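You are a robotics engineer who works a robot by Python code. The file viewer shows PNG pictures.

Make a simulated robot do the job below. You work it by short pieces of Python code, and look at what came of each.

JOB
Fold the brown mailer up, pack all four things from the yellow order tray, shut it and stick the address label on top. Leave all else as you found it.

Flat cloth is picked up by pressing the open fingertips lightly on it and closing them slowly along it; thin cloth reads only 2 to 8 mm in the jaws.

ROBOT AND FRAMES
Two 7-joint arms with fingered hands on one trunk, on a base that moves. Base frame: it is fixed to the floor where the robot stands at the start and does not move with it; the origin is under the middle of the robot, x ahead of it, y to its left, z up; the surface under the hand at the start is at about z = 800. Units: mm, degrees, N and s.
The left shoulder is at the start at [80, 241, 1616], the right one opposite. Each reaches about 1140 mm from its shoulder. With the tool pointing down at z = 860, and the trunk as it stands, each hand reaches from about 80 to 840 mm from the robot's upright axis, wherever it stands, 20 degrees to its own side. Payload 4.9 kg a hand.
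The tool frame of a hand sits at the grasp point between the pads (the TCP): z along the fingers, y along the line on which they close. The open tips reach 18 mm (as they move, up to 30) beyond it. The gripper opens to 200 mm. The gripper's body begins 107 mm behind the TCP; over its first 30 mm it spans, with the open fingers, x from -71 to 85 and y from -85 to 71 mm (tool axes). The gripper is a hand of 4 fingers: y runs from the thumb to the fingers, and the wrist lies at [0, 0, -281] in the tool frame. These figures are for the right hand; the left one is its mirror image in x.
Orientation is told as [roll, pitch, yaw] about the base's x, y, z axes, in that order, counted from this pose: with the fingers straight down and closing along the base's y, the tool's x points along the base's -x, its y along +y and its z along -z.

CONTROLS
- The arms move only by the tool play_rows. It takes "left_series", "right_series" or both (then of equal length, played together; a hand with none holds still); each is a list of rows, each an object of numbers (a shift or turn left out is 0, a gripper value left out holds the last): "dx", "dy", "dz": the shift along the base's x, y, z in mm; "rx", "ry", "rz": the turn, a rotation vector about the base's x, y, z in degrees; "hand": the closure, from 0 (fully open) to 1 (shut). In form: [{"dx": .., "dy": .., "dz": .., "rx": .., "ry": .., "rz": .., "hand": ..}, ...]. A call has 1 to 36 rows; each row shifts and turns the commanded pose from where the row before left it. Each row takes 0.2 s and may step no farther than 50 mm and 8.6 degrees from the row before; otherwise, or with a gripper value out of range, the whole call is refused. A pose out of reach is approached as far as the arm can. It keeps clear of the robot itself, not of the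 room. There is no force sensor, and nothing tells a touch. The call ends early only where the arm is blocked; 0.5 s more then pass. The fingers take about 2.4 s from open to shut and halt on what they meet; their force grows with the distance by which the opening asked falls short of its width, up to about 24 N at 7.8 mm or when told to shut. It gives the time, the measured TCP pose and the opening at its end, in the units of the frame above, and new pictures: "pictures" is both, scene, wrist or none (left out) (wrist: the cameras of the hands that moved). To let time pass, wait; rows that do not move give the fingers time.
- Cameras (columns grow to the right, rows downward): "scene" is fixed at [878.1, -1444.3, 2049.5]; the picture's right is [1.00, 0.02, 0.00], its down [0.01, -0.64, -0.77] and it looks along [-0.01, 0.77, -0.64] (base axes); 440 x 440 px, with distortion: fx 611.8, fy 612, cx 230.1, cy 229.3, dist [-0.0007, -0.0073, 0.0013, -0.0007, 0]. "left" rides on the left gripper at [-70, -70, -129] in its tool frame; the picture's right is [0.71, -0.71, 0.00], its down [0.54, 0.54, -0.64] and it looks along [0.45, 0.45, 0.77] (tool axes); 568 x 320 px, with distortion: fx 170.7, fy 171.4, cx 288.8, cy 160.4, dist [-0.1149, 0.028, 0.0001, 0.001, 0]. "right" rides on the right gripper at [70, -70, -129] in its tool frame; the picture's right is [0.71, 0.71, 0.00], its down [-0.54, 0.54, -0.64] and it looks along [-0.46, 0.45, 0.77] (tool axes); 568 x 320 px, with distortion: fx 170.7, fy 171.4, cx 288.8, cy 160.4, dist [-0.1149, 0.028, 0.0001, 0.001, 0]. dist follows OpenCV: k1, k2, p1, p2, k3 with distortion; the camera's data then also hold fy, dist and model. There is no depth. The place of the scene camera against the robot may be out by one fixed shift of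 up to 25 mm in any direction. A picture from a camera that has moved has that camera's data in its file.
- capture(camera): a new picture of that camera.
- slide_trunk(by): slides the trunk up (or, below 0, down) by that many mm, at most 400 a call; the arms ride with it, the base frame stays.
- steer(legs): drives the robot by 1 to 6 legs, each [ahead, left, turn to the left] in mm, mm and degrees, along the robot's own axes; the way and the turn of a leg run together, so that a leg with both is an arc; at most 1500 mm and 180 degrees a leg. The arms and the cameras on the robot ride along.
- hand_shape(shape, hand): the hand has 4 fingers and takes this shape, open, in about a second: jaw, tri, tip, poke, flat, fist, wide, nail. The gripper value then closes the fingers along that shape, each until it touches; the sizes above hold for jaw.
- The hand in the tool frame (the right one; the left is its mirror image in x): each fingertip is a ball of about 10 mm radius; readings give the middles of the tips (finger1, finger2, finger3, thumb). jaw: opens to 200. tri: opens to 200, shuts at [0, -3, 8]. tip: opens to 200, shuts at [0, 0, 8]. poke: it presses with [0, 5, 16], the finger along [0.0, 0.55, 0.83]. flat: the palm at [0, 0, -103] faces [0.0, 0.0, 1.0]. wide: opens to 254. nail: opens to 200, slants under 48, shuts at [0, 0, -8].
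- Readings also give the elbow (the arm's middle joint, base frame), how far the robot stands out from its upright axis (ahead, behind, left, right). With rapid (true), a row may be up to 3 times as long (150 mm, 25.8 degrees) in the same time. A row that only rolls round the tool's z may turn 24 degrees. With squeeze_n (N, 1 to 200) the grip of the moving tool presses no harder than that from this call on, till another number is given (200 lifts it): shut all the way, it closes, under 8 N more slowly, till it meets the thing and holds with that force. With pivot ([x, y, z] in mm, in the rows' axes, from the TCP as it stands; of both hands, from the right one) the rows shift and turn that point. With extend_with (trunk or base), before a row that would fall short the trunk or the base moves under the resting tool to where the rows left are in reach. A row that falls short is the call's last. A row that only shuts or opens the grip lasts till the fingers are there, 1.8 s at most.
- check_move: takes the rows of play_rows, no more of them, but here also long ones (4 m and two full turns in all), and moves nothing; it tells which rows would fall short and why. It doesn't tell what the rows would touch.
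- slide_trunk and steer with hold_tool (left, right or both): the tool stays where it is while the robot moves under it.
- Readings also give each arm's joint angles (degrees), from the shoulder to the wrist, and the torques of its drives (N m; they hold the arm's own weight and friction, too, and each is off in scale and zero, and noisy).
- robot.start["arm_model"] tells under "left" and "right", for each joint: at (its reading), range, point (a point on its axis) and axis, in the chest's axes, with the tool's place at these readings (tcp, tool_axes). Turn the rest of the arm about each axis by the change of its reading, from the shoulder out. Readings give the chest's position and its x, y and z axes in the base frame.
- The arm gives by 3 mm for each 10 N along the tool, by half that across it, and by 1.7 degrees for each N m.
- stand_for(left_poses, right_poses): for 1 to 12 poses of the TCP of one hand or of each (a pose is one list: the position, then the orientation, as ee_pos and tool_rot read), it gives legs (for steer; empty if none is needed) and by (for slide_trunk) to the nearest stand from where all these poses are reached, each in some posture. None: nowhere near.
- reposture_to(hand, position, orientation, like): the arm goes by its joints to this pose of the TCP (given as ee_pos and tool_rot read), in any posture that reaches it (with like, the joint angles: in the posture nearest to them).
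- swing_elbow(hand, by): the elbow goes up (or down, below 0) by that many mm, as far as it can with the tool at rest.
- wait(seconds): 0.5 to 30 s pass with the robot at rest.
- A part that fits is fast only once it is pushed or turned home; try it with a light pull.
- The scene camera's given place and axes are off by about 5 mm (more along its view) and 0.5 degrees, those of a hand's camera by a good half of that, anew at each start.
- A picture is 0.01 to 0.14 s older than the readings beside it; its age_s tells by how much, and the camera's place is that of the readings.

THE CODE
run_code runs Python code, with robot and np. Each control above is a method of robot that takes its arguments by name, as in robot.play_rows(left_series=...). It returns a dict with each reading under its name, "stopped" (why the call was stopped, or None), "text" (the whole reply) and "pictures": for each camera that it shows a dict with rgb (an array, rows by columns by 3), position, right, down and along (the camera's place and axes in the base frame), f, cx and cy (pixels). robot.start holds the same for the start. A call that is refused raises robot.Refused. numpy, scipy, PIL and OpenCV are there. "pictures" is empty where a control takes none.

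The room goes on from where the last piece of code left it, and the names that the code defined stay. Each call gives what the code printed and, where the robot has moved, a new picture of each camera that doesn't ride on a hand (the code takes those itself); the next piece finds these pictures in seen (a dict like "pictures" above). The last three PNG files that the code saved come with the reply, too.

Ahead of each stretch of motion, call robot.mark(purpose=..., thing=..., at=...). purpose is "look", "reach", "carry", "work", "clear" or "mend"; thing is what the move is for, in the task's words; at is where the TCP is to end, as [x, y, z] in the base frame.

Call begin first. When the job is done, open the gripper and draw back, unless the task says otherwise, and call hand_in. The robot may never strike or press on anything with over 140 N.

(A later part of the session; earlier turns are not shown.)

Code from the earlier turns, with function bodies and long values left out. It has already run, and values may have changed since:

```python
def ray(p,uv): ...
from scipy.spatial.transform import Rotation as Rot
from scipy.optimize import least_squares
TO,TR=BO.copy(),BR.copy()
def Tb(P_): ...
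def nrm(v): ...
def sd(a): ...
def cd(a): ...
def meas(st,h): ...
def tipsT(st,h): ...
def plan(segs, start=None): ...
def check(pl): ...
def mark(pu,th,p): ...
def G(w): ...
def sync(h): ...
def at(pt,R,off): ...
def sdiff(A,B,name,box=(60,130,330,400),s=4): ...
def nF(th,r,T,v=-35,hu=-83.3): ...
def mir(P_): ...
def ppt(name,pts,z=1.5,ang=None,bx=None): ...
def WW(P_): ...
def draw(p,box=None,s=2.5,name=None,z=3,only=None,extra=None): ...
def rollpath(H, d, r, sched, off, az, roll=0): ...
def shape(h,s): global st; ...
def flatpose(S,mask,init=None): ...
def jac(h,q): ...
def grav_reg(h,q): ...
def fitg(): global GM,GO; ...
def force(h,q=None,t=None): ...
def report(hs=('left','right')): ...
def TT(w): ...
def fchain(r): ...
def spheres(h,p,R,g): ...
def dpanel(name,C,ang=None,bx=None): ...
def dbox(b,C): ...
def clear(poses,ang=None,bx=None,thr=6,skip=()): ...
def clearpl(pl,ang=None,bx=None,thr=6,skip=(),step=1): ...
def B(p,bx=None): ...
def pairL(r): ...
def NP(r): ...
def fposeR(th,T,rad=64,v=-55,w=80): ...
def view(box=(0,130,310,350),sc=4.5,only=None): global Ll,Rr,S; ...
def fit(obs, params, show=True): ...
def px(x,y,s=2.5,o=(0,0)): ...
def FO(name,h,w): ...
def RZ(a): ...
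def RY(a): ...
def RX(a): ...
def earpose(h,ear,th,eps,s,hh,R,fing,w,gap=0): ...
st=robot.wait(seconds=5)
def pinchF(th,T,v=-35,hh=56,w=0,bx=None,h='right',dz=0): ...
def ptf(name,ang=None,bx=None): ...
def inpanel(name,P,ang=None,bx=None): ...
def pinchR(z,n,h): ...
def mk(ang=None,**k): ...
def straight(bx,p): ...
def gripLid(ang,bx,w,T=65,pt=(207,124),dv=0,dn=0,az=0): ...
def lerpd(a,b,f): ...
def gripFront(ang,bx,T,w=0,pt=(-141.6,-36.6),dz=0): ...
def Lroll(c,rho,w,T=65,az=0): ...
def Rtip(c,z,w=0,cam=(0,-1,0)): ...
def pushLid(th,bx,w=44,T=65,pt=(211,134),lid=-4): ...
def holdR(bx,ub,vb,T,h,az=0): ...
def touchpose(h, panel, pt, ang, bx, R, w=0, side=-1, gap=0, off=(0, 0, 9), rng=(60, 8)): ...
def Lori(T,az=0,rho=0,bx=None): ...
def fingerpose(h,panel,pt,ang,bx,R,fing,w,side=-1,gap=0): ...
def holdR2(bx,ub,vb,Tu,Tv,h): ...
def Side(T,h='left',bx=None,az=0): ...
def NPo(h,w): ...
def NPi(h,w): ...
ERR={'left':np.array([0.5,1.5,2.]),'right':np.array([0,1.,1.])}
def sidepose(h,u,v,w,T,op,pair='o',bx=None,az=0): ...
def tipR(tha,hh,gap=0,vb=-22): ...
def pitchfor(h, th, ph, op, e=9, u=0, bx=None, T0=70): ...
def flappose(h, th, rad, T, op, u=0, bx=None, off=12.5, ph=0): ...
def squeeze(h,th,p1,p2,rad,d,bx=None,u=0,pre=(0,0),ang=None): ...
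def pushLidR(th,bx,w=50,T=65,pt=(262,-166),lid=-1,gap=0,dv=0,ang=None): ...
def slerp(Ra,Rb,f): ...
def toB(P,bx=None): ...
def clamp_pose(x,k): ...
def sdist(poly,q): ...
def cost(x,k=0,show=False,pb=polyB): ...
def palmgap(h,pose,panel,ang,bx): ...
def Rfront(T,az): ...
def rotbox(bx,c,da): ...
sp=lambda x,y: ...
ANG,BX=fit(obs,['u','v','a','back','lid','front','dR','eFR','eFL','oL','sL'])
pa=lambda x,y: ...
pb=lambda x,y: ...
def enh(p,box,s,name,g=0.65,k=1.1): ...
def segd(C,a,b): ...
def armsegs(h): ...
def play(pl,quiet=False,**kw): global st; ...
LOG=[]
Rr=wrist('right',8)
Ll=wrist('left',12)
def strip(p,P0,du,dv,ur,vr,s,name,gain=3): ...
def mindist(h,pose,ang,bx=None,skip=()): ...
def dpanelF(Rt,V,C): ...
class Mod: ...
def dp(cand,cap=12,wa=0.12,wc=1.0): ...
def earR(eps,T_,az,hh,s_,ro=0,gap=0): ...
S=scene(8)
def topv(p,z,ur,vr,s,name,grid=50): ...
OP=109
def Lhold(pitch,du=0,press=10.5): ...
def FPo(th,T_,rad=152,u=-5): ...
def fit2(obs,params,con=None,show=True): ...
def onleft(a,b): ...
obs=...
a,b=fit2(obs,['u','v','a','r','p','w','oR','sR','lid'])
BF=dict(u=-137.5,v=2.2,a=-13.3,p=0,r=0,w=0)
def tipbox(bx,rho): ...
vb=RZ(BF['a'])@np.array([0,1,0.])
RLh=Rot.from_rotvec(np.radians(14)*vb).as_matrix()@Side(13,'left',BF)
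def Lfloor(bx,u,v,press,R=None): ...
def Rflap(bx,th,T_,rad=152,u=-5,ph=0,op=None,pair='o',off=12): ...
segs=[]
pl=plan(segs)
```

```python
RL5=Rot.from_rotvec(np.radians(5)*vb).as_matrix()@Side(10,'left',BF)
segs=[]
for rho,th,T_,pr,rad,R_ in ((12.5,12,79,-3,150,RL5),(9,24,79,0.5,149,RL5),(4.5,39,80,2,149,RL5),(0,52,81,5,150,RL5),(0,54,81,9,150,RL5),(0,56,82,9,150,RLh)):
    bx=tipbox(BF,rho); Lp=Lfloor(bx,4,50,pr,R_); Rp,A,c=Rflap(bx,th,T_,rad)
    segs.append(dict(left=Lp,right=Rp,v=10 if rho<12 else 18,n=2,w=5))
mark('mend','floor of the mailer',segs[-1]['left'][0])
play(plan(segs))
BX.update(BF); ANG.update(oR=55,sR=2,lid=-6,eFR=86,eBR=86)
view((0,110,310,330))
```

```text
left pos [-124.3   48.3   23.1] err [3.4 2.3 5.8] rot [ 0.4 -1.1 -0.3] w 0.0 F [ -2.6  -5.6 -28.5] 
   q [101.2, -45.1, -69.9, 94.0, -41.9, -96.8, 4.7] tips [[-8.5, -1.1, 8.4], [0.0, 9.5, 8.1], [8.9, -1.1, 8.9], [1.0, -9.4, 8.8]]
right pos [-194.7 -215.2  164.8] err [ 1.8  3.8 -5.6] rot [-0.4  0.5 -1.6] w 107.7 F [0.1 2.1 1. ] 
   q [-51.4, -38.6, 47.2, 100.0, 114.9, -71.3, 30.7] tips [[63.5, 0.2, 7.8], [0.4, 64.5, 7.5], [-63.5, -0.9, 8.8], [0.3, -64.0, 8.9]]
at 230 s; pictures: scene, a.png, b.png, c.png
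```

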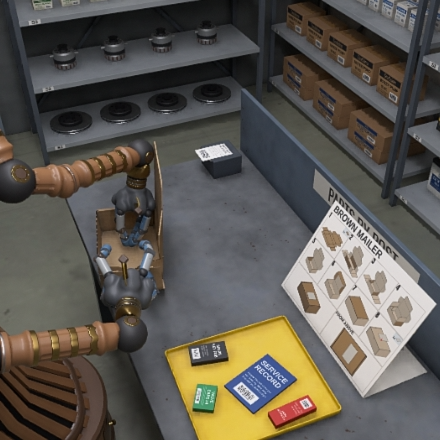

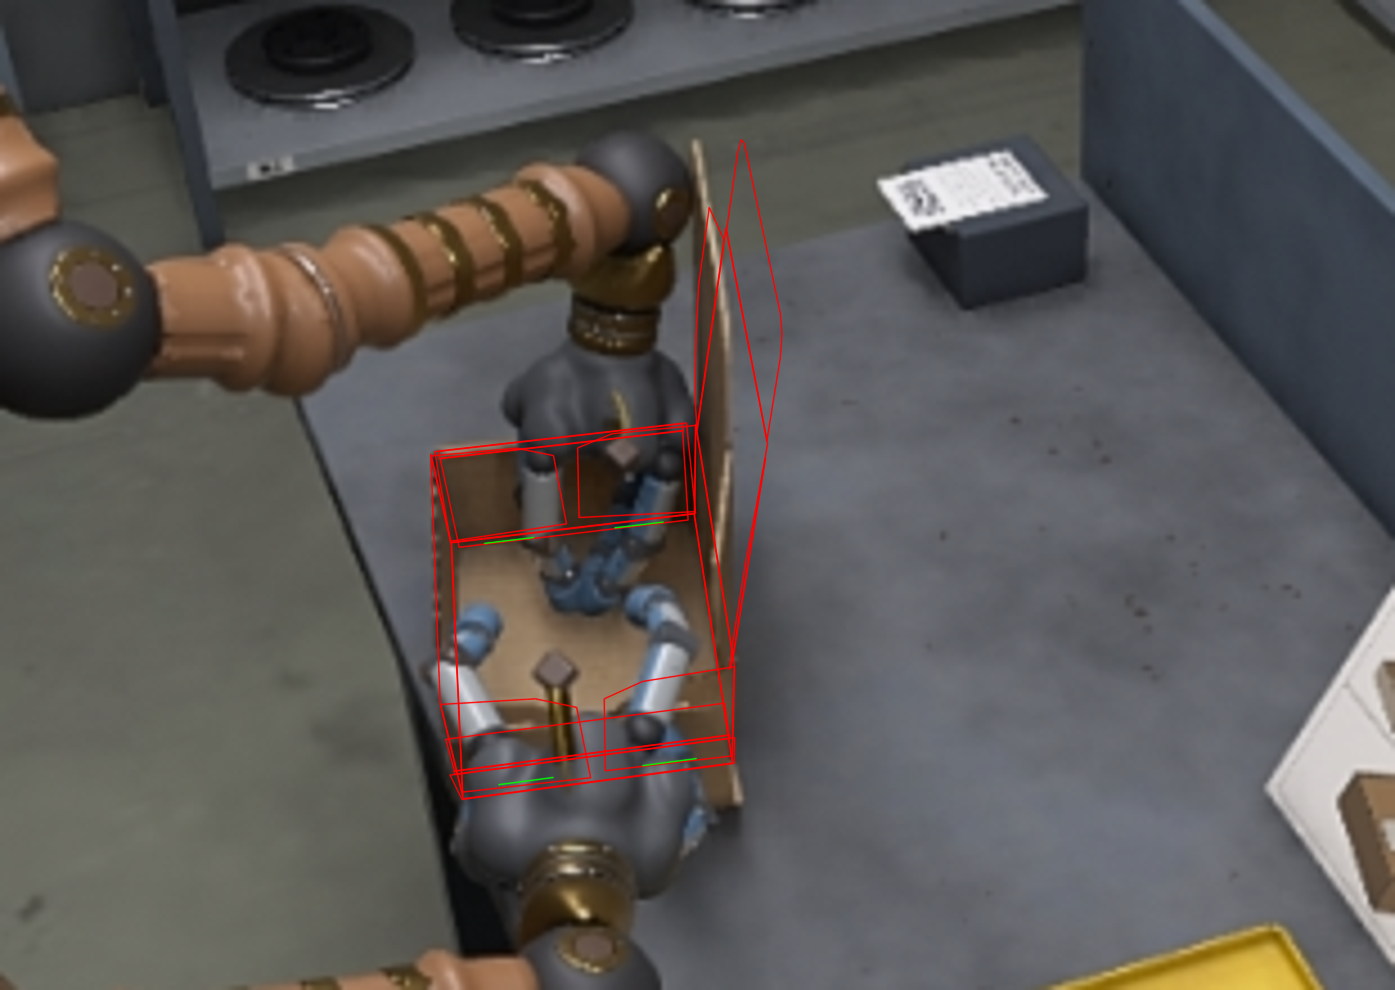

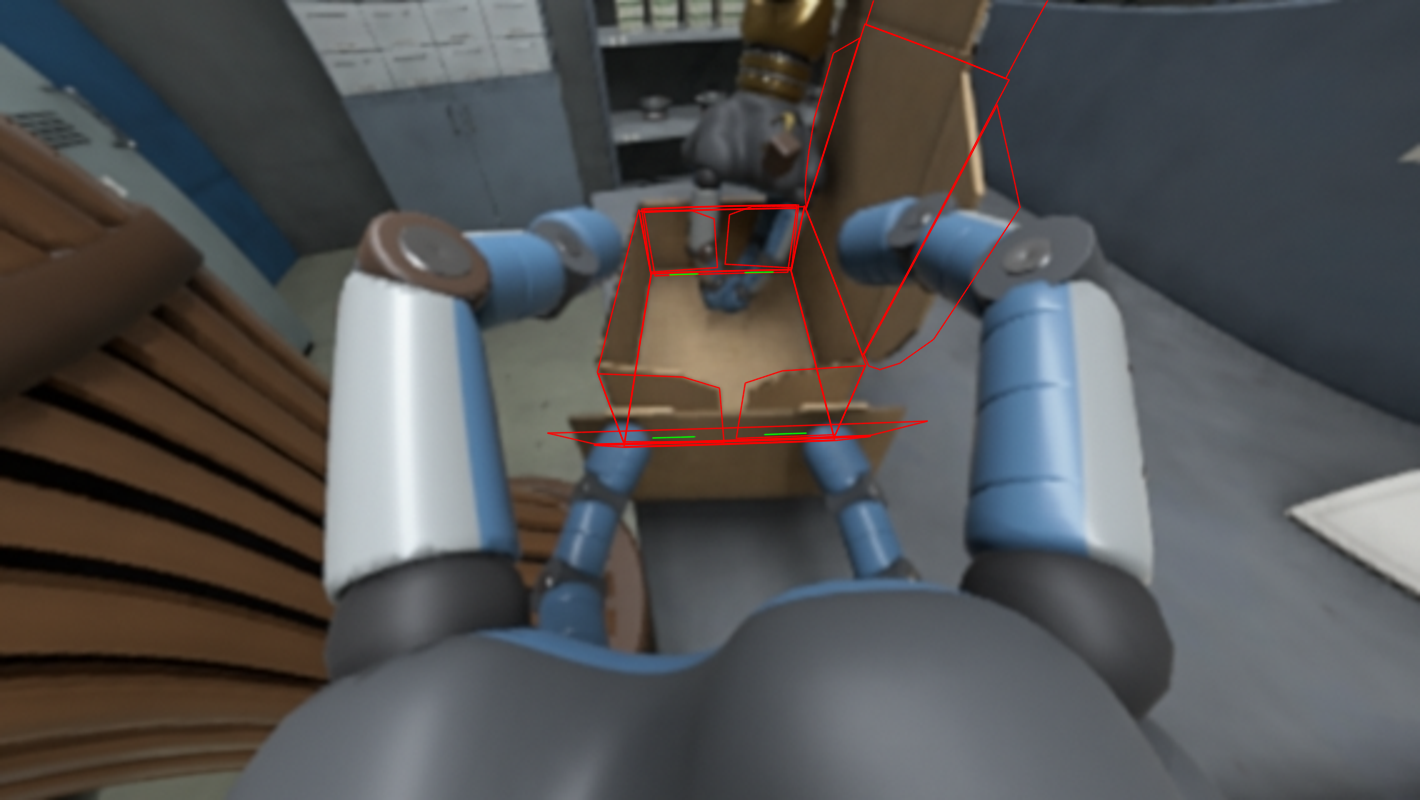

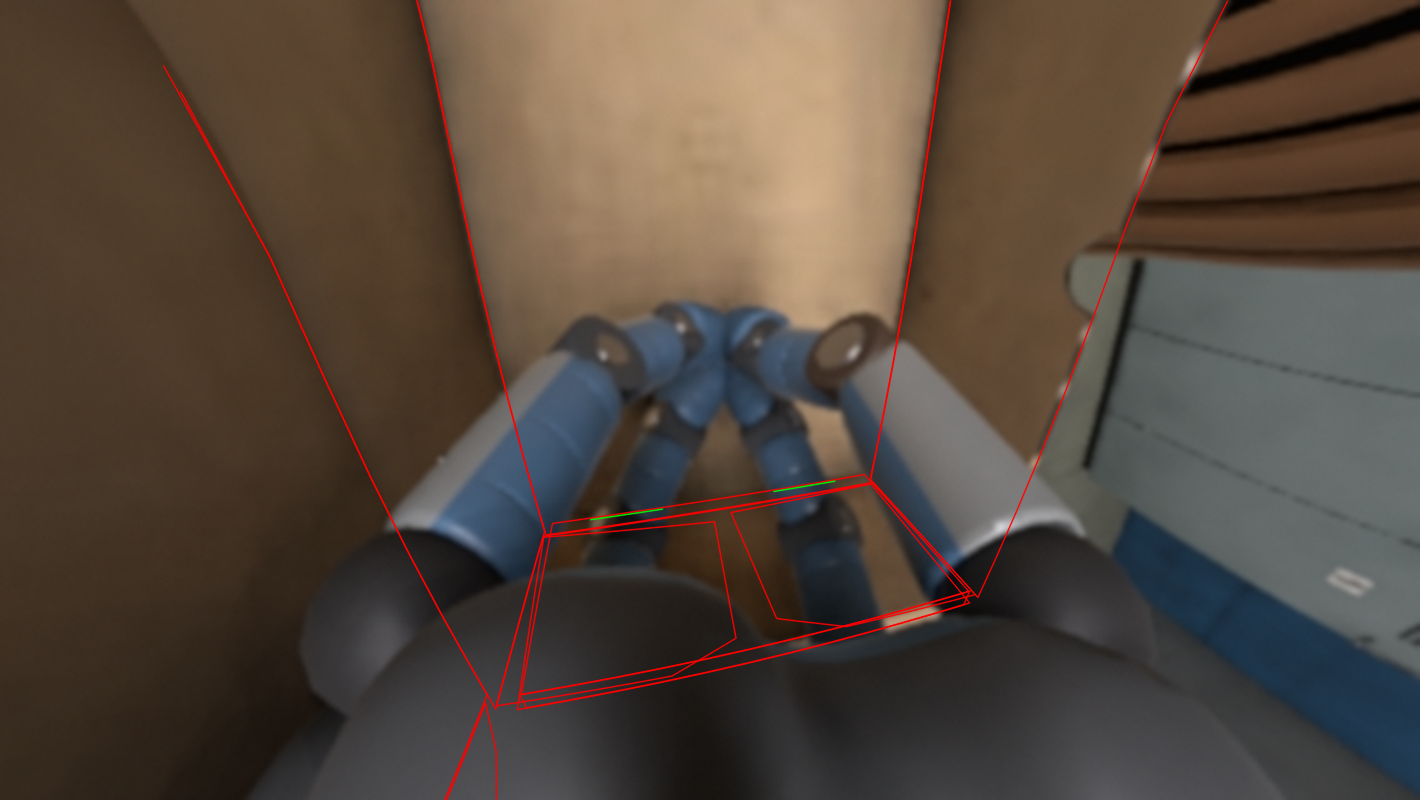

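```python
enh(Rr,(210,130,380,220),8,'b.png',0.7,1.1); enh(S,(85,250,180,310),14,'a.png',0.8,1.1)
obs=[(S,'front',(-168.5,-128),sp(441,703)),(S,'front',(-168.5,128),sp(433,451)),(S,'oR',(87,-212.5),sp(740,803)),(S,'iR',(81,-301),sp(717,700)),(S,'tuck',(414,97),sp(696,142)),
(Rr,'iR',(-81,-301),px(569,419)),(Rr,'iR',(81,-301),px(904,409)),(Rr,'oR',((-87,-212.5),(87,-212.5)),px(720,501)),(Rr,'front',(-168.5,-128),px(599,368)),(Rr,'back',(168,-128),px(868,362)),
(Rr,'dR',(305,-194),px(983,193)),(Rr,'dR',(326,-120),px(964,68)),
(Ll,'base',((86,0),(86,100)),px(418,10)),(Ll,'base',((86,0),(86,100)),px(492,350)),(Ll,'base',((-86.5,0),(-86.5,100)),px(950,10)),(Ll,'base',((-86.5,0),(-86.5,100)),px(903,320)),(Ll,'front',((-168.5,0),(-168.5,100)),px(1150,160))]
ANG.update(oR=30,sR=55,lid=2)
a,b=fit2(obs,['u','v','a','oR','sR','lid','dR','front','back'])
ANG.update(a); BX.update(b)
print([inpanel('iR',t) for t in tipsT(st,'right')])
draw(Rr,name='c.png',z=1.5)
None
```

```text
{'u': -136.6, 'v': 6.1, 'a': -13.0, 'oR': 25.1, 'sR': 62.6, 'lid': 2.1, 'dR': 12.0, 'front': 88.1, 'back': 84.0} res [ 1.1 -0.2 -0.1  0.4  0.4  0.6  0.7 -0.7 -0.5 -0.3 -0.9 -1.1  0.8 -0.3 -0.1 -0.6 -0.5 -0.3  0.3  0.8  0.7  0.6  0.2  0.  -0.   1.   0.   0.8 -1.8
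  1.8 -0.1 -5.3  4.4 -0.5  0.   1.1 -0.8 -1.  -0.3]
[array([  39.1, -384.4,   -2.6]), array([  38.9, -295.9,  -19.7]), array([ -52.5, -297.2,  -15.3]), array([ -50.9, -385.4,    1.5])]
at 230 s; pictures: b.png, a.png, c.png
```

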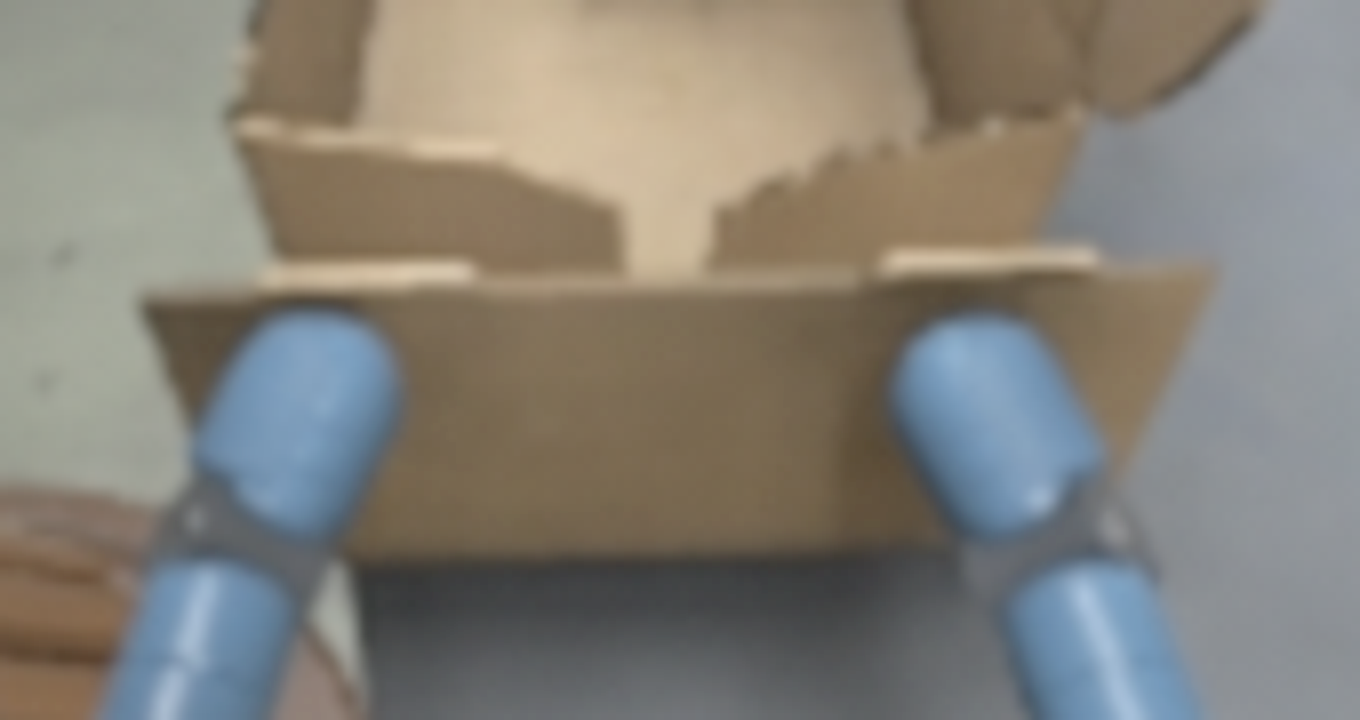

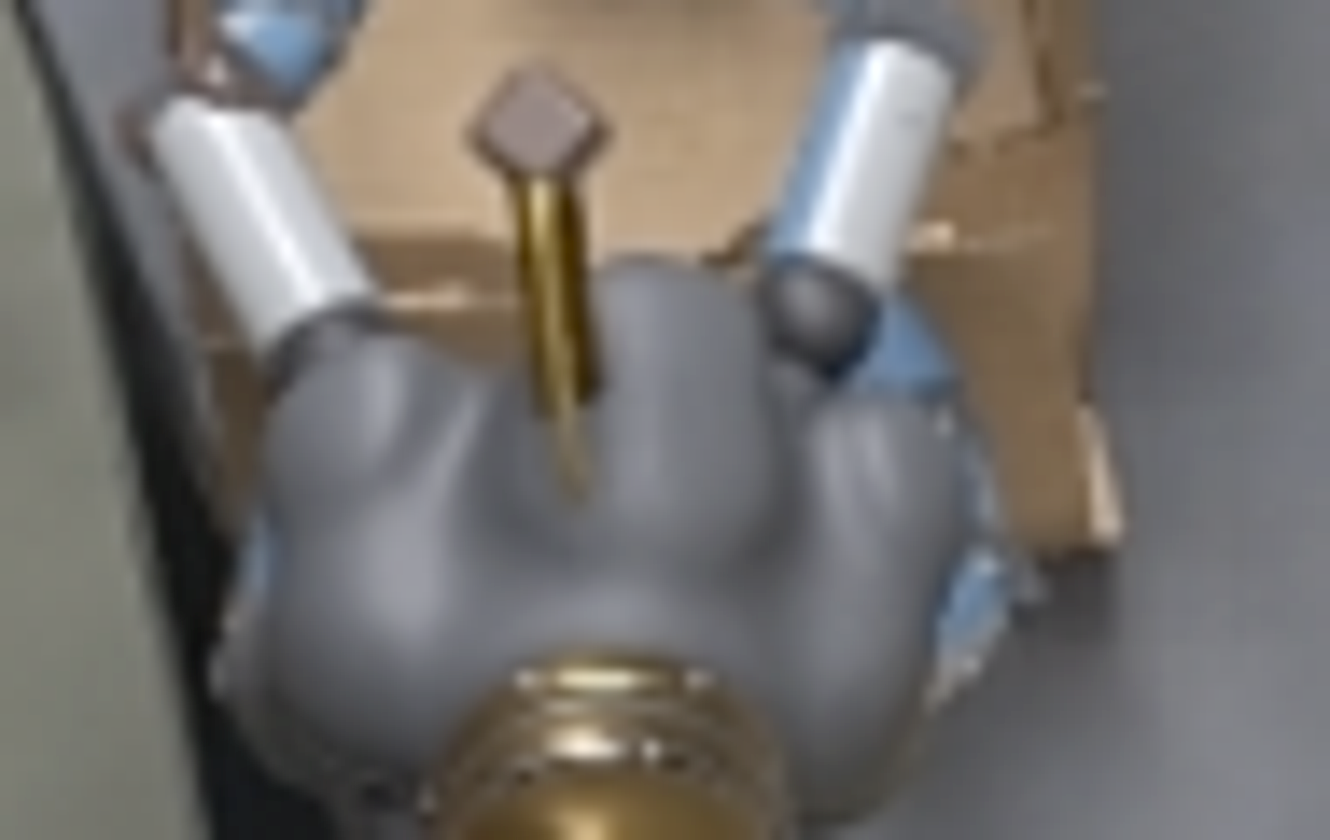

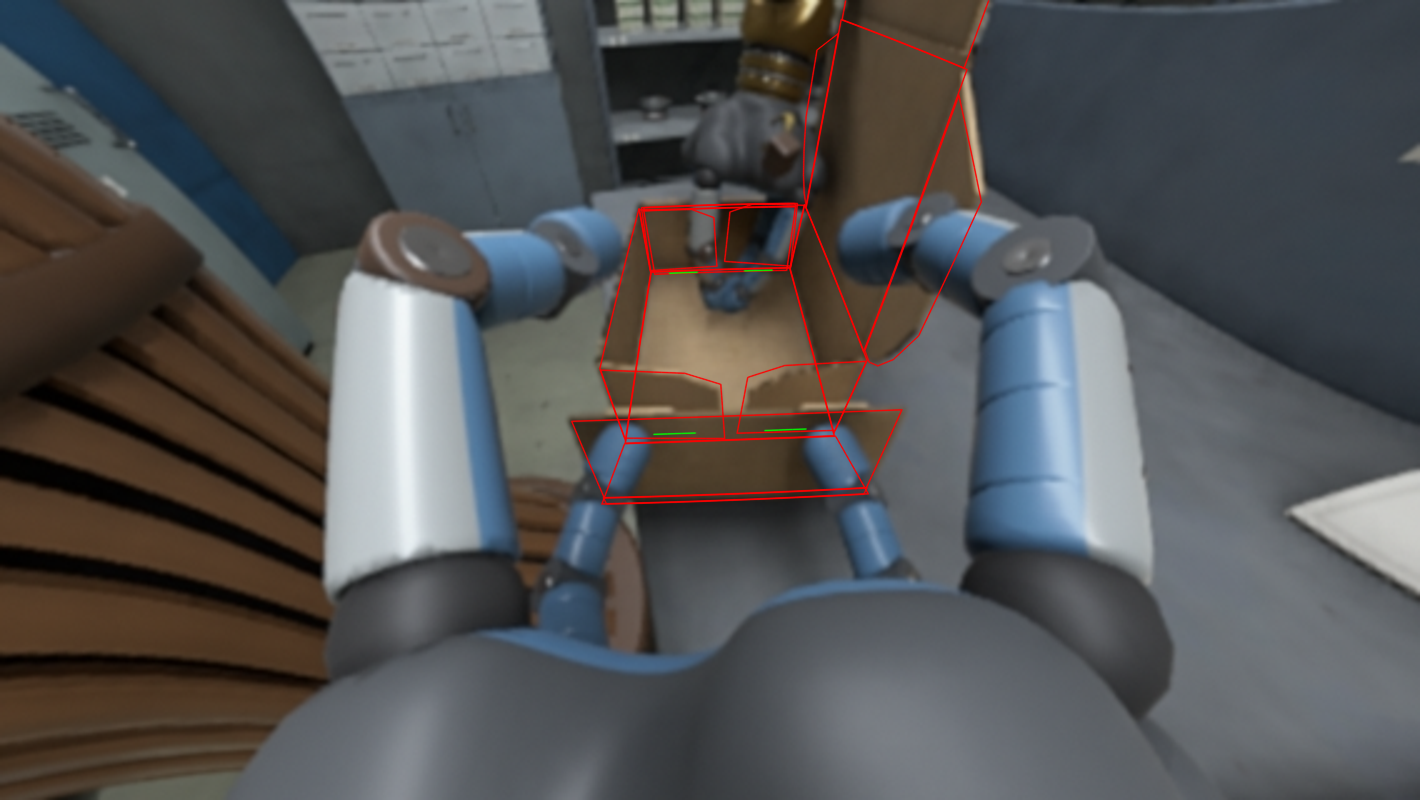

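```python
ANG.update(eFR=81,eBR=83); BX['v']-=2
CL,rL,nL=spheres('left',*meas(st,'left'),1.0); wL,eL=armsegs('left')
Arest=mk(oR=12,sR=30)
EPS=[81,100,118,135,152]
ors=[(T_,az,ro,op) for T_ in (15,25,35) for az in (30,15,0,-15) for ro in (-20,0,20) for op in (0,50)]
Rs={o:Side(o[0],'right',az=o[1])@RZ(o[2]) for o in ors}
Sp={o:spheres('right',np.zeros(3),Rs[o],G(o[3])) for o in ors}
tab={}
for o in ors:
  C0,r,nm=Sp[o]; R=Rs[o]; rows=[]
  for eps in EPS:
    A=mk(Arest,eFR=eps); M=Mod(A); n=-M.P['eFR'][0][0][:,2]; bestc=None
    for hh,s_ in ((50,55),(58,52),(62,45),(58,60)):
        c0=ppt('eFR',[(-86.5-hh,-128-s_)],1.5,A)[0]; pc=at(c0,R,[0,0,9] if o[3]==0 else FO('f3','right',o[3]))
        p,i,m=M.touch('eFR',C0,r,pc+n*(50 if o[3]==0 else 18),n)
        if m>0.5 or m<-1: continue
        q=inpanel('eFR',C0[i]+p,A); lever=-q[1]-128; ang_=np.degrees(np.arcsin(min(1,abs(q[2]-1.5)/12)))
        if lever<42 or lever>74 or ang_<55 or q[2]>0: continue
        cl=M.mind(C0+p,r,nm,['dR','lid','eBR','front','oR','iR'])
        dl=(np.linalg.norm((C0+p)[:,None]-CL[None],axis=2)-r[:,None]-rL[None]).min()
        sc=min(cl[0],dl-10)
        if bestc is None or sc>bestc[0]: bestc=(round(sc,1),cl,round(dl),hh,s_,round(lever),nm[i],p)
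    rows.append(bestc)
  if all(x is not None for x in rows): tab[o]=rows
for o in sorted(tab,key=lambda o:-min(x[0] for x in tab[o]))[:6]:
    print(o); [print('    ',x[:7],toB(x[7])) for x in tab[o]]
```

```text
(35, 0, 0, 0)
     (20.5, (20.5, 'th1', 'front'), 109, 58, 52, 65, 'f12') [ -40.6 -163.1   68.5]
     (9.1, (9.1, 'f12', 'eBR'), 91, 58, 60, 43, 'th2') [ -25.3 -146.1   69. ]
     (5.2, (5.2, 'f22', 'eBR'), 75, 58, 60, 48, 'th2') [ -22.3 -130.    69.1]
     (6.0, (6.0, 'f21', 'eBR'), 66, 58, 52, 45, 'th2') [ -29.7 -118.4   68.8]
     (10.5, (10.5, 'f21', 'eBR'), 58, 62, 45, 44, 'th2') [ -40.4 -107.8   72.5]
(35, 15, 20, 0)
     (18.6, (18.6, 'f20', 'iR'), 110, 62, 45, 67, 'f12') [ -46.5 -163.1   72.2]
     (2.6, (2.6, 'f11', 'eBR'), 93, 58, 60, 48, 'th2') [ -24.1 -145.    69. ]
     (14.1, (14.1, 'f22', 'eBR'), 81, 58, 52, 45, 'th2') [ -29.  -131.5   68.8]
     (14.8, (14.8, 'f21', 'eBR'), 69, 62, 45, 44, 'th2') [ -37.5 -119.2   72.5]
     (6.3, (6.3, 'f31', 'front'), 59, 62, 45, 48, 'th2') [ -43.9 -105.1   72.3]
(35, -15, 0, 0)
     (14.5, (14.5, 'f20', 'iR'), 121, 58, 60, 42, 'th2') [ -34.1 -164.8   68.7]
     (6.8, (6.8, 'f12', 'eBR'), 106, 58, 60, 47, 'th2') [ -25.9 -150.    69. ]
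     (11.1, (11.1, 'f11', 'eBR'), 93, 58, 52, 45, 'th2') [ -29.3 -136.    68.9]
     (15.2, (15.2, 'f21', 'eBR'), 78, 58, 52, 51, 'th2') [ -30.2 -119.    68.9]
     (2.1, (2.1, 'f31', 'front'), 66, 50, 55, 60, 'th1') [ -31.4 -101.6   60.8]
(25, 15, 20, 0)
     (17.6, (17.6, 'th1', 'front'), 102, 62, 45, 66, 'f12') [ -47.3 -164.8   73. ]
     (1.8, (1.8, 'f11', 'eBR'), 79, 58, 60, 48, 'th2') [ -23.6 -148.6   69.8]
     (13.3, (13.3, 'f11', 'eBR'), 70, 58, 52, 45, 'th2') [ -27.1 -134.5   69.7]
     (14.5, (14.5, 'f21', 'eBR'), 63, 62, 45, 44, 'th2') [ -34.5 -121.2   73.4]
     (4.6, (4.6, 'f21', 'eBR'), 47, 58, 52, 57, 'th2') [ -35.7 -100.4   69.4]
(15, 15, 20, 0)
     (15.3, (15.3, 'f11', 'eBR'), 80, 58, 52, 72, 'f12') [ -41.1 -167.3   69.7]
     (-0.1, (-0.1, 'f11', 'eBR'), 61, 58, 60, 44, 'th1') [ -22.9 -153.5   70.4]
     (9.6, (9.6, 'f11', 'eBR'), 53, 58, 52, 44, 'th1') [ -24.2 -139.3   70.3]
     (13.3, (13.3, 'f21', 'eBR'), 51, 62, 45, 46, 'th2') [ -31.6 -123.    74.1]
     (11.1, (11.1, 'f31', 'front'), 41, 62, 45, 53, 'th2') [ -37.5 -106.2   73.9]
(35, 15, -20, 50)
     (-0.8, (-0.8, 'f21', 'eBR'), 51, 62, 45, 45, 'f3tip') [ -37.3 -122.3   89.7]
     (0.8, (0.8, 'f21', 'eBR'), 26, 58, 60, 60, 'f3tip') [ -18.6 -104.8   86.3]
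     (11.5, (11.5, 'f21', 'eBR'), 22, 58, 52, 52, 'f3tip') [-28.2 -89.6  86. ]
     (7.2, (7.2, 'th2', 'front'), 22, 58, 52, 52, 'f3tip') [-34.6 -75.2  85.7]
     (2.0, (2.0, 'thtip', 'front'), 14, 58, 60, 60, 'f3tip') [-41.1 -56.1  85.5]
at 230 s; pictures: none, as the robot has not moved
```

```python
th0=ANG['oR']
s1=Rflap(BX,th0,77,81.5+78,ph=76,off=11)[0]; s2=Rflap(BX,th0,70,81.5+73,ph=93,off=11)[0]
s3=(s2[0]+[0,0,42]-vb*8,Side(64,'right'),G(95))
R35=Side(35,'right')
s4=(B([-35,-180,160])+ERR['right'],R35,1.0)
s5=(B([-40,-178,72])+ERR['right'],R35,1.0)
plA=plan([dict(right=s1,v=12),dict(right=s2,v=12),dict(right=s3,v=16)])
plB=plan([dict(right=s4),dict(right=s5,v=30)],start={h:plA[h][-1] for h in plA})
pl={h:plA[h]+plB[h] for h in plA}; check(pl)
print([mindist('right',(ps[0]-ERR['right'],ps[1],ps[2]),mk(oR=20,sR=32)) for ps in plB['right']])
mark('work','spine of the right side wall',s2[0]); ok=play(plA)
mark('mend','front right ear of the mailer',s5[0]); ok=ok and play(plB)
ANG.update(oR=14,sR=30)
view((0,110,310,330))
```

```text
right 18 rows: every row is in reach
right fingertips at the last pose, as now bent (base frame): [[606.0, -189.0, 893.0], [620.0, -262.0, 841.0], [530.0, -276.0, 839.0], [517.0, -204.0, 891.0]]
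[(43.0, 'f21', 'dR'), (46.2, 'f11', 'dR'), (49.7, 'f10', 'dR'), (54.7, 'f10', 'dR'), (60.0, 'f21', 'iR'), (60.9, 'f21', 'iR'), (34.3, 'f20', 'iR'), (11.1, 'f20', 'iR'), (-6.4, 'f20', 'iR')]
left pos [-124.3   48.3   23.1] err [3.5 2.3 5.8] rot [ 0.4 -0.8 -0.3] w 0.0 F [ -1.7  -4.8 -28.2] 
   q [101.5, -45.1, -70.0, 93.8, -41.9, -96.9, 4.7] tips [[-8.5, -1.1, 8.4], [0.0, 9.5, 8.1], [8.9, -1.1, 8.9], [1.0, -9.4, 8.8]]
right pos [-183.1 -169.   193. ] err [ 1.   3.3 -5.2] rot [-0.3 -0.4 -1.9] w 94.3 F [ 0.4  2.4 -1.2] 
   q [-59.2, -44.8, 46.3, 118.8, 92.3, -57.0, 56.5] tips [[56.6, 0.6, 7.8], [0.3, 57.3, 8.0], [-57.1, 0.0, 8.6], [-0.4, -56.9, 7.8]]
left pos [-124.3   48.2   23.1] err [3.4 2.2 5.8] rot [ 0.4 -0.8 -0.3] w 0.0 F [ -1.9  -4.7 -27.7] 
   q [101.4, -45.2, -70.0, 93.9, -42.0, -96.9, 4.7] tips [[-8.5, -1.1, 8.4], [0.0, 9.5, 8.1], [8.9, -1.1, 8.9], [1.0, -9.4, 8.8]]
right pos [-216.6 -158.7   71.8] err [ 1.   3.6 -5.2] rot [-0.2 -1.4 -1.5] w 0.0 F [ 0.3  1.6 -2. ] 
   q [-67.4, -44.2, 37.6, 121.1, 50.1, -57.8, 86.1] tips [[11.8, -0.2, 9.8], [-0.9, 11.2, 9.8], [-13.3, -0.1, 10.8], [-0.4, -10.6, 9.2]]
at 234 s; pictures: scene, a.png, b.png, c.png
```

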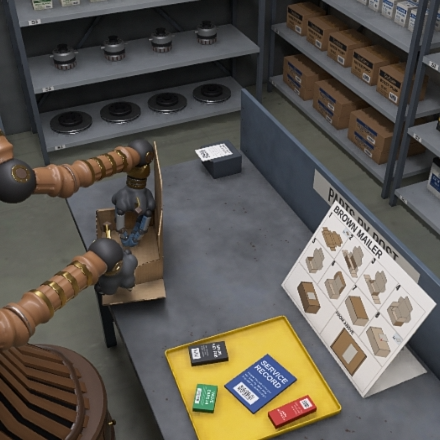

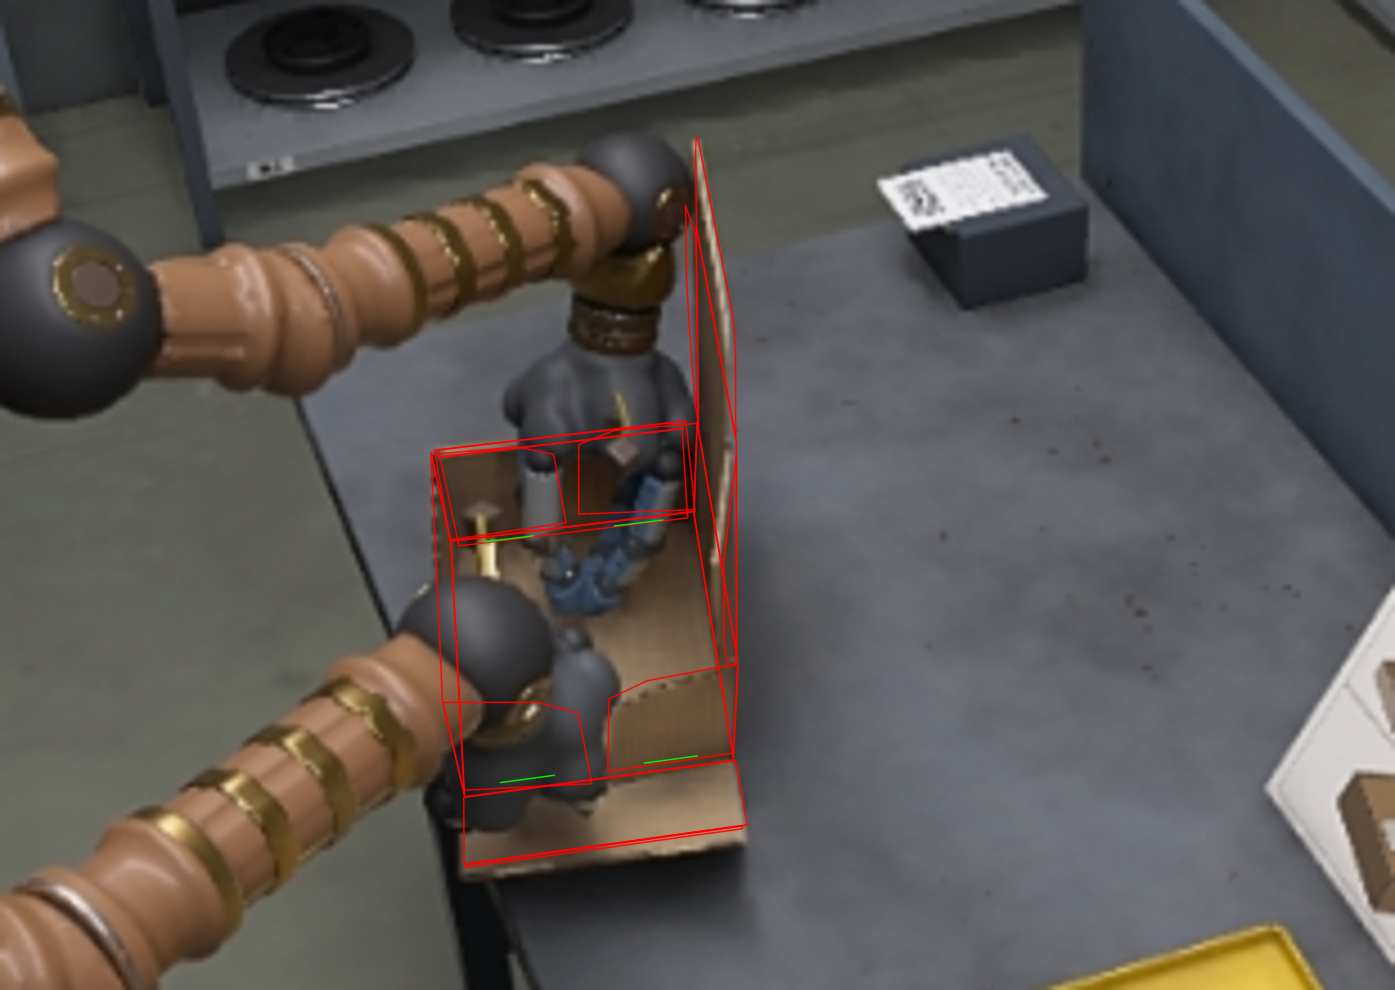

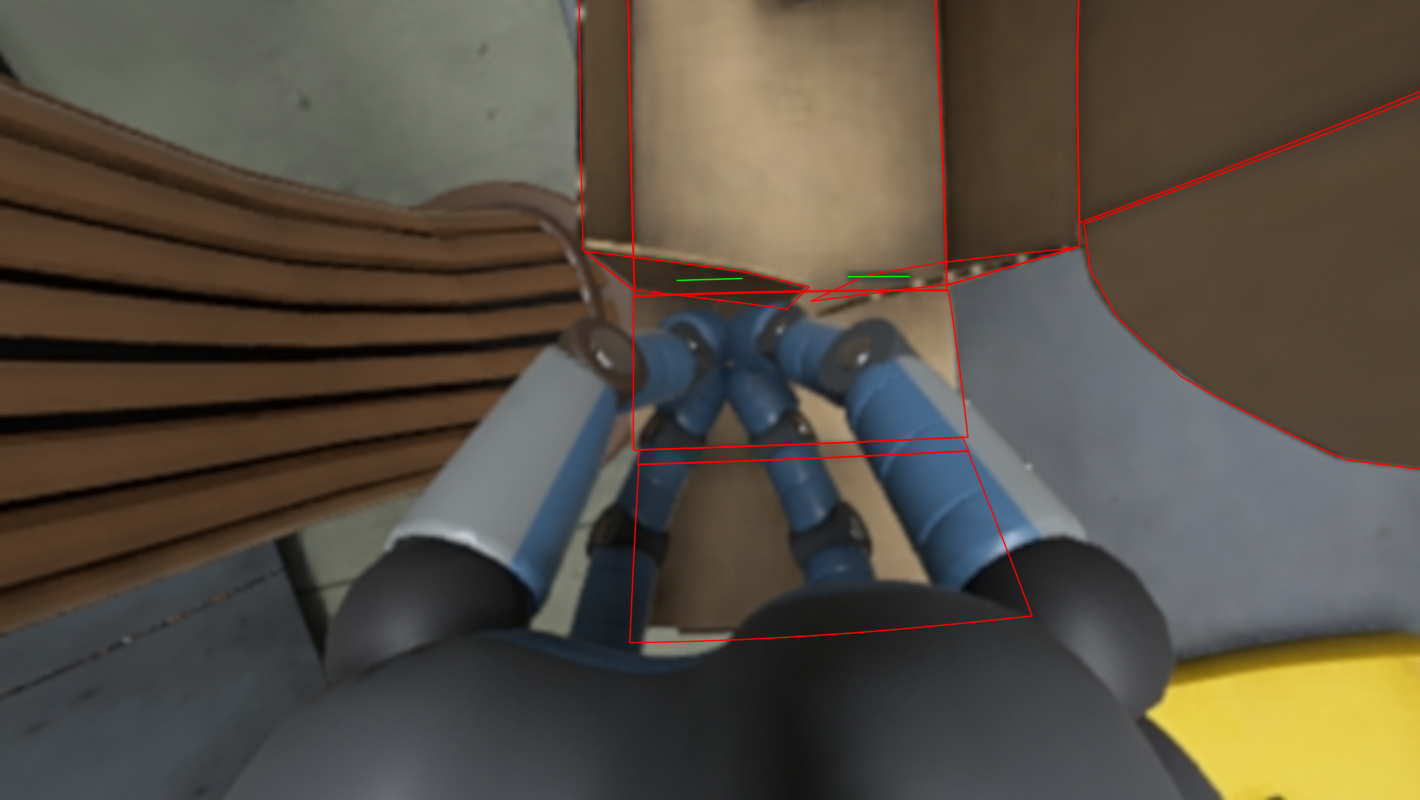

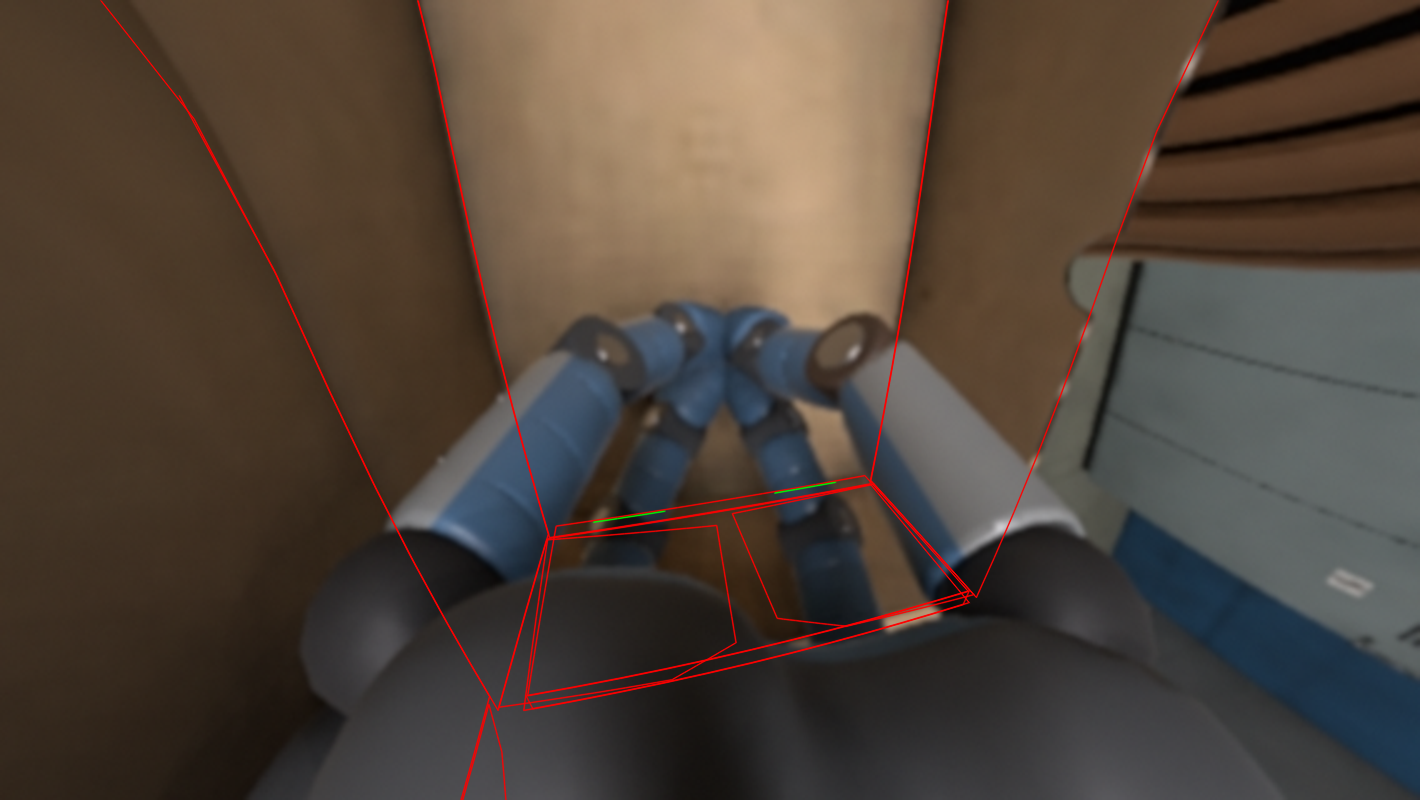

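```python
enh(Rr,(220,80,450,150),6,'b.png',0.7,1.1)
obs=[(S,'front',(-168.5,128),sp(433,451)),(S,'iR',(81,-301),sp(745,842)),(S,'iR',(-81,-301),sp(462,877)),(S,'eBR',(90,-210),sp(607,779)),
(Rr,'eFR',(-167,-128),px(586,244)),(Rr,'eFR',(-152,-210),px(806,287)),(Rr,'eBR',(167,-128),px(1078,247)),(Rr,'eBR',(152,-210),px(820,313)),(Rr,'eBR',((167,-128),(163,-186)),px(900,289)),(Rr,'iR',((-81,-301),(81,-301)),px(665,627)),
(Rr,'base',((-86.5,0),(-86.5,100)),px(631,20)),(Rr,'base',((86,0),(86,100)),px(938,20)),(Rr,'oR',((87,-131),(87,-212)),px(957,350)),
(Ll,'base',((86,0),(86,100)),px(418,10)),(Ll,'base',((86,0),(86,100)),px(492,350)),(Ll,'base',((-86.5,0),(-86.5,100)),px(950,10)),(Ll,'base',((-86.5,0),(-86.5,100)),px(903,320))]
a,b=fit2(obs,['u','v','a','oR','sR','eFR','eBR','back'])
```

```text
{'u': -135.5, 'v': 3.6, 'a': -13.7, 'oR': 7.1, 'sR': 37.7, 'eFR': 80.8, 'eBR': 75.8, 'back': 92.0} res [ 0.  -0.1 -0.2  0.6  0.6  0.8 -0.2 -0.  -0.1 -3.3  0.4 -0.3 -1.   1.4  0.7 -0.2 -0.4 -0.1  1.2  7.1  1.6  0.7 -6.  -0.2 -0.4 -0.5  0.3  0.  -2.
  0.2  0.3 -1.4 -2.4]
at 234 s; pictures: b.png
```

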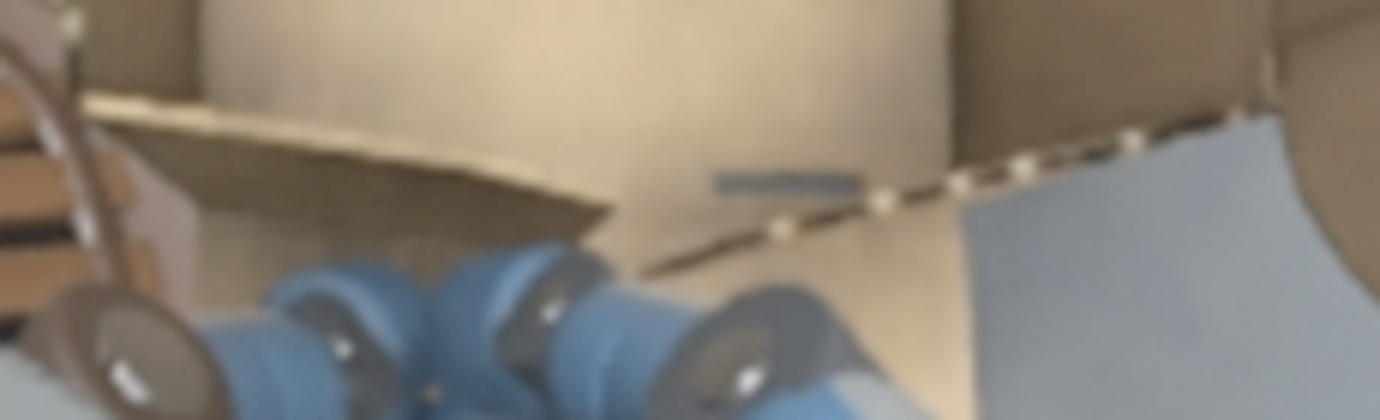

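```python
obs[7]=(Rr,'eBR',(90,-210),px(820,313))
a,b=fit2(obs,['u','v','a','oR','sR','eFR','eBR'])
ANG.update(a); BX.update(b)
def earsearch(ear,EPS,ors,others,first=None,hs=((50,55),(58,52),(62,45),(58,60),(66,50))):
    Rs={o:Side(o[0],'right',az=o[1])@RZ(o[2]) for o in ors}; Sp={o:spheres('right',np.zeros(3),Rs[o],1.0) for o in ors}; cand=[]
    for j,eps in enumerate(EPS):
        A=mk(**{ear:eps}); M=Mod(A); n=-M.P[ear][0][0][:,2]; out=[]
        for o in ors:
            if j==0 and first and o!=first: continue
            C0,r,nm=Sp[o]
            for hh,s_ in hs:
                uu=-86.5-hh if ear[1]=='F' else 86+hh
                p,i,m=M.touch(ear,C0,r,at(ppt(ear,[(uu,-128-s_)],1.5,A)[0],Rs[o],[0,0,9])+n*55,n)
                if m>0.5 or m<-1: continue
                q=inpanel(ear,C0[i]+p,A); lever=-q[1]-128; ang_=np.degrees(np.arcsin(min(1,abs(q[2]-1.5)/12)))
                if lever<42 or lever>74 or ang_<55: continue
                cl=M.mind(C0+p,r,nm,others); dl=(np.linalg.norm((C0+p)[:,None]-CL[None],axis=2)-r[:,None]-rL[None]).min()-10
                if dl<cl[0]: cl=(round(dl,1),'L','L')
                out.append(dict(o=o,p=p,R=Rs[o],cl=cl,hh=hh,lever=round(lever),ang=round(ang_),nm=nm[i]))
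        cand.append(out)
    best=dp(cand,cap=7,wa=0.3)
    for e,c in zip(EPS,best): print(e,c['o'],toB(c['p']),c['cl'],c['hh'],c['lever'],c['ang'],c['nm'])
    return best
bF=earsearch('eFR',[81,100,118,133,147,160],[(T_,az,ro) for T_ in (20,28,35) for az in (0,15,30,45) for ro in (-20,0,20,40)],['dR','lid','eBR','front','oR','iR','back'],first=(35,0,0))
bB=earsearch('eBR',[78,98,116,132,147,160],[(T_,az,ro) for T_ in (28,35,44,52) for az in (-15,-30,-45,-60,-75) for ro in (-36,-18,0,18,36)],['dR','lid','eFR','front','oR','iR','back'])
```

```text
{'u': -135.2, 'v': 5.4, 'a': -13.3, 'oR': 7.9, 'sR': 35.4, 'eFR': 79.5, 'eBR': 76.2} res [ 0.3  0.   0.1  0.6  0.2  0.3 -0.5 -0.5 -0.5 -0.2 -0.6 -0.7 -0.1  0.4  0.2 -0.4 -0.9 -0.2  0.8 -0.1  0.8 -0.5  2.3 -0.  -0.5 -0.4  0.4  0.2 -1.2
 -0.1  0.6 -1.7 -2.1]
81 (35, 0, 0) [ -32.7 -164.2   68.7] (15.6, 'f11', 'eBR') 58 73 80 f12
100 (28, 0, 0) [ -24.8 -147.7   69.6] (13.8, 'f12', 'eBR') 58 44 82 th2
118 (28, 0, 0) [ -32.1 -132.3   77.3] (12.8, 'f21', 'eBR') 66 42 80 th2
133 (35, 0, 0) [ -33.9 -118.6   76.7] (7.6, 'f21', 'eBR') 66 45 75 th2
147 (28, 0, 0) [ -36.8 -112.2   73.2] (7.7, 'f21', 'eBR') 62 44 64 th2
160 (28, 0, 0) [ -43.2 -100.9   72.9] (6.1, 'f31', 'front') 62 49 62 th2
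78 (35, -45, 18) [  45.9 -166.8   79.1] (11.1, 'f31', 'eFR') 66 47 71 th2
98 (35, -60, 18) [  35.8 -148.2   80.1] (7.8, 'f31', 'eFR') 66 49 68 th2
116 (35, -60, 18) [  33.1 -130.7   80.3] (12.6, 'f10', 'dR') 66 53 66 th2
132 (35, -60, 18) [  36.2 -114.2   80. ] (8.8, 'f21', 'eFR') 66 57 65 th2
147 (35, -60, 18) [ 44.1 -99.9  79.2] (6.9, 'f10', 'dR') 66 59 63 th2
160 (44, -60, 18) [ 54.1 -90.1  77.1] (np.float64(4.4), 'L', 'L') 66 57 83 thtip
at 234 s; pictures: none, as the robot has not moved
```

```python
ERR['right']=np.array([-1.,-3,5.])
def P(c): return (c['p']+ERR['right'],c['R'],1.0)
def Q(p,R): return (B(p)+ERR['right'],R,1.0)
R30=Side(30,'right')
F=[Q([-33,-164,69],Side(33,'right')),Q([-25,-147,70],R30),Q([-27,-131,73],R30),Q([-32,-119,74],R30),Q([-37,-111,73],R30),Q([-43.5,-100,73],Side(28,'right'))]
Fb=[Q([-26,-126,75],R30),Q([-22,-160,78],R30),Q([0,-182,85],slerp(R30,bB[0]['R'],0.35)),Q([44,-180,80],bB[0]['R'])]
Bk=[P(c) for c in bB]
Bb=[P(bB[3]),P(bB[1]),Q([36,-178,88],bB[0]['R'])]
plF=plan([dict(right=e,v=16) for e in F]+[dict(right=e,v=30) for e in Fb])
plK=plan([dict(right=e,v=18) for e in Bk]+[dict(right=e,v=32) for e in Bb],start={h:plF[h][-1] for h in plF})
check({h:plF[h]+plK[h] for h in plF})
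A2=mk(eFR=88)
dF=[mindist('right',(ps[0]-ERR['right'],ps[1],ps[2]),A2,skip=('eFR',)) for ps in plF['right']]; dK=[mindist('right',(ps[0]-ERR['right'],ps[1],ps[2]),A2,skip=('eBR',)) for ps in plK['right']]
print(dF); print(dK)
```

```text
right 35 rows: every row is in reach
right fingertips at the last pose, as now bent (base frame): [[660.0, -220.0, 884.0], [648.0, -228.0, 875.0], [637.0, -215.0, 877.0], [650.0, -208.0, 886.0]]
[(21.5, 'f11', 'eBR'), (15.6, 'f11', 'eBR'), (13.3, 'f11', 'eBR'), (14.0, 'f22', 'eBR'), (10.7, 'f22', 'eBR'), (7.0, 'f21', 'eBR'), (6.2, 'f21', 'eBR'), (7.0, 'f21', 'eBR'), (5.5, 'f31', 'front'), (6.0, 'f21', 'eBR'), (4.4, 'f21', 'eBR'), (11.3, 'f22', 'eBR'), (11.3, 'f12', 'eBR'), (7.0, 'f12', 'eBR'), (9.1, 'f1tip', 'eBR'), (15.7, 'f1tip', 'eBR'), (10.2, 'thtip', 'eBR'), (8.2, 'thtip', 'eBR'), (8.3, 'th2', 'eBR'), (8.6, 'th2', 'eBR'), (10.7, 'th2', 'eBR')]
[(12.9, 'cam', 'dR'), (7.3, 'f31', 'eFR'), (2.6, 'f31', 'eFR'), (10.3, 'f31', 'eFR'), (11.7, 'f10', 'dR'), (6.9, 'f10', 'dR'), (6.1, 'f10', 'dR'), (5.3, 'f10', 'dR'), (8.5, 'f10', 'dR'), (11.7, 'f10', 'dR'), (9.8, 'f10', 'dR'), (2.6, 'f31', 'eFR'), (12.8, 'f31', 'eFR'), (18.2, 'f20', 'iR')]
at 234 s; pictures: scene
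```

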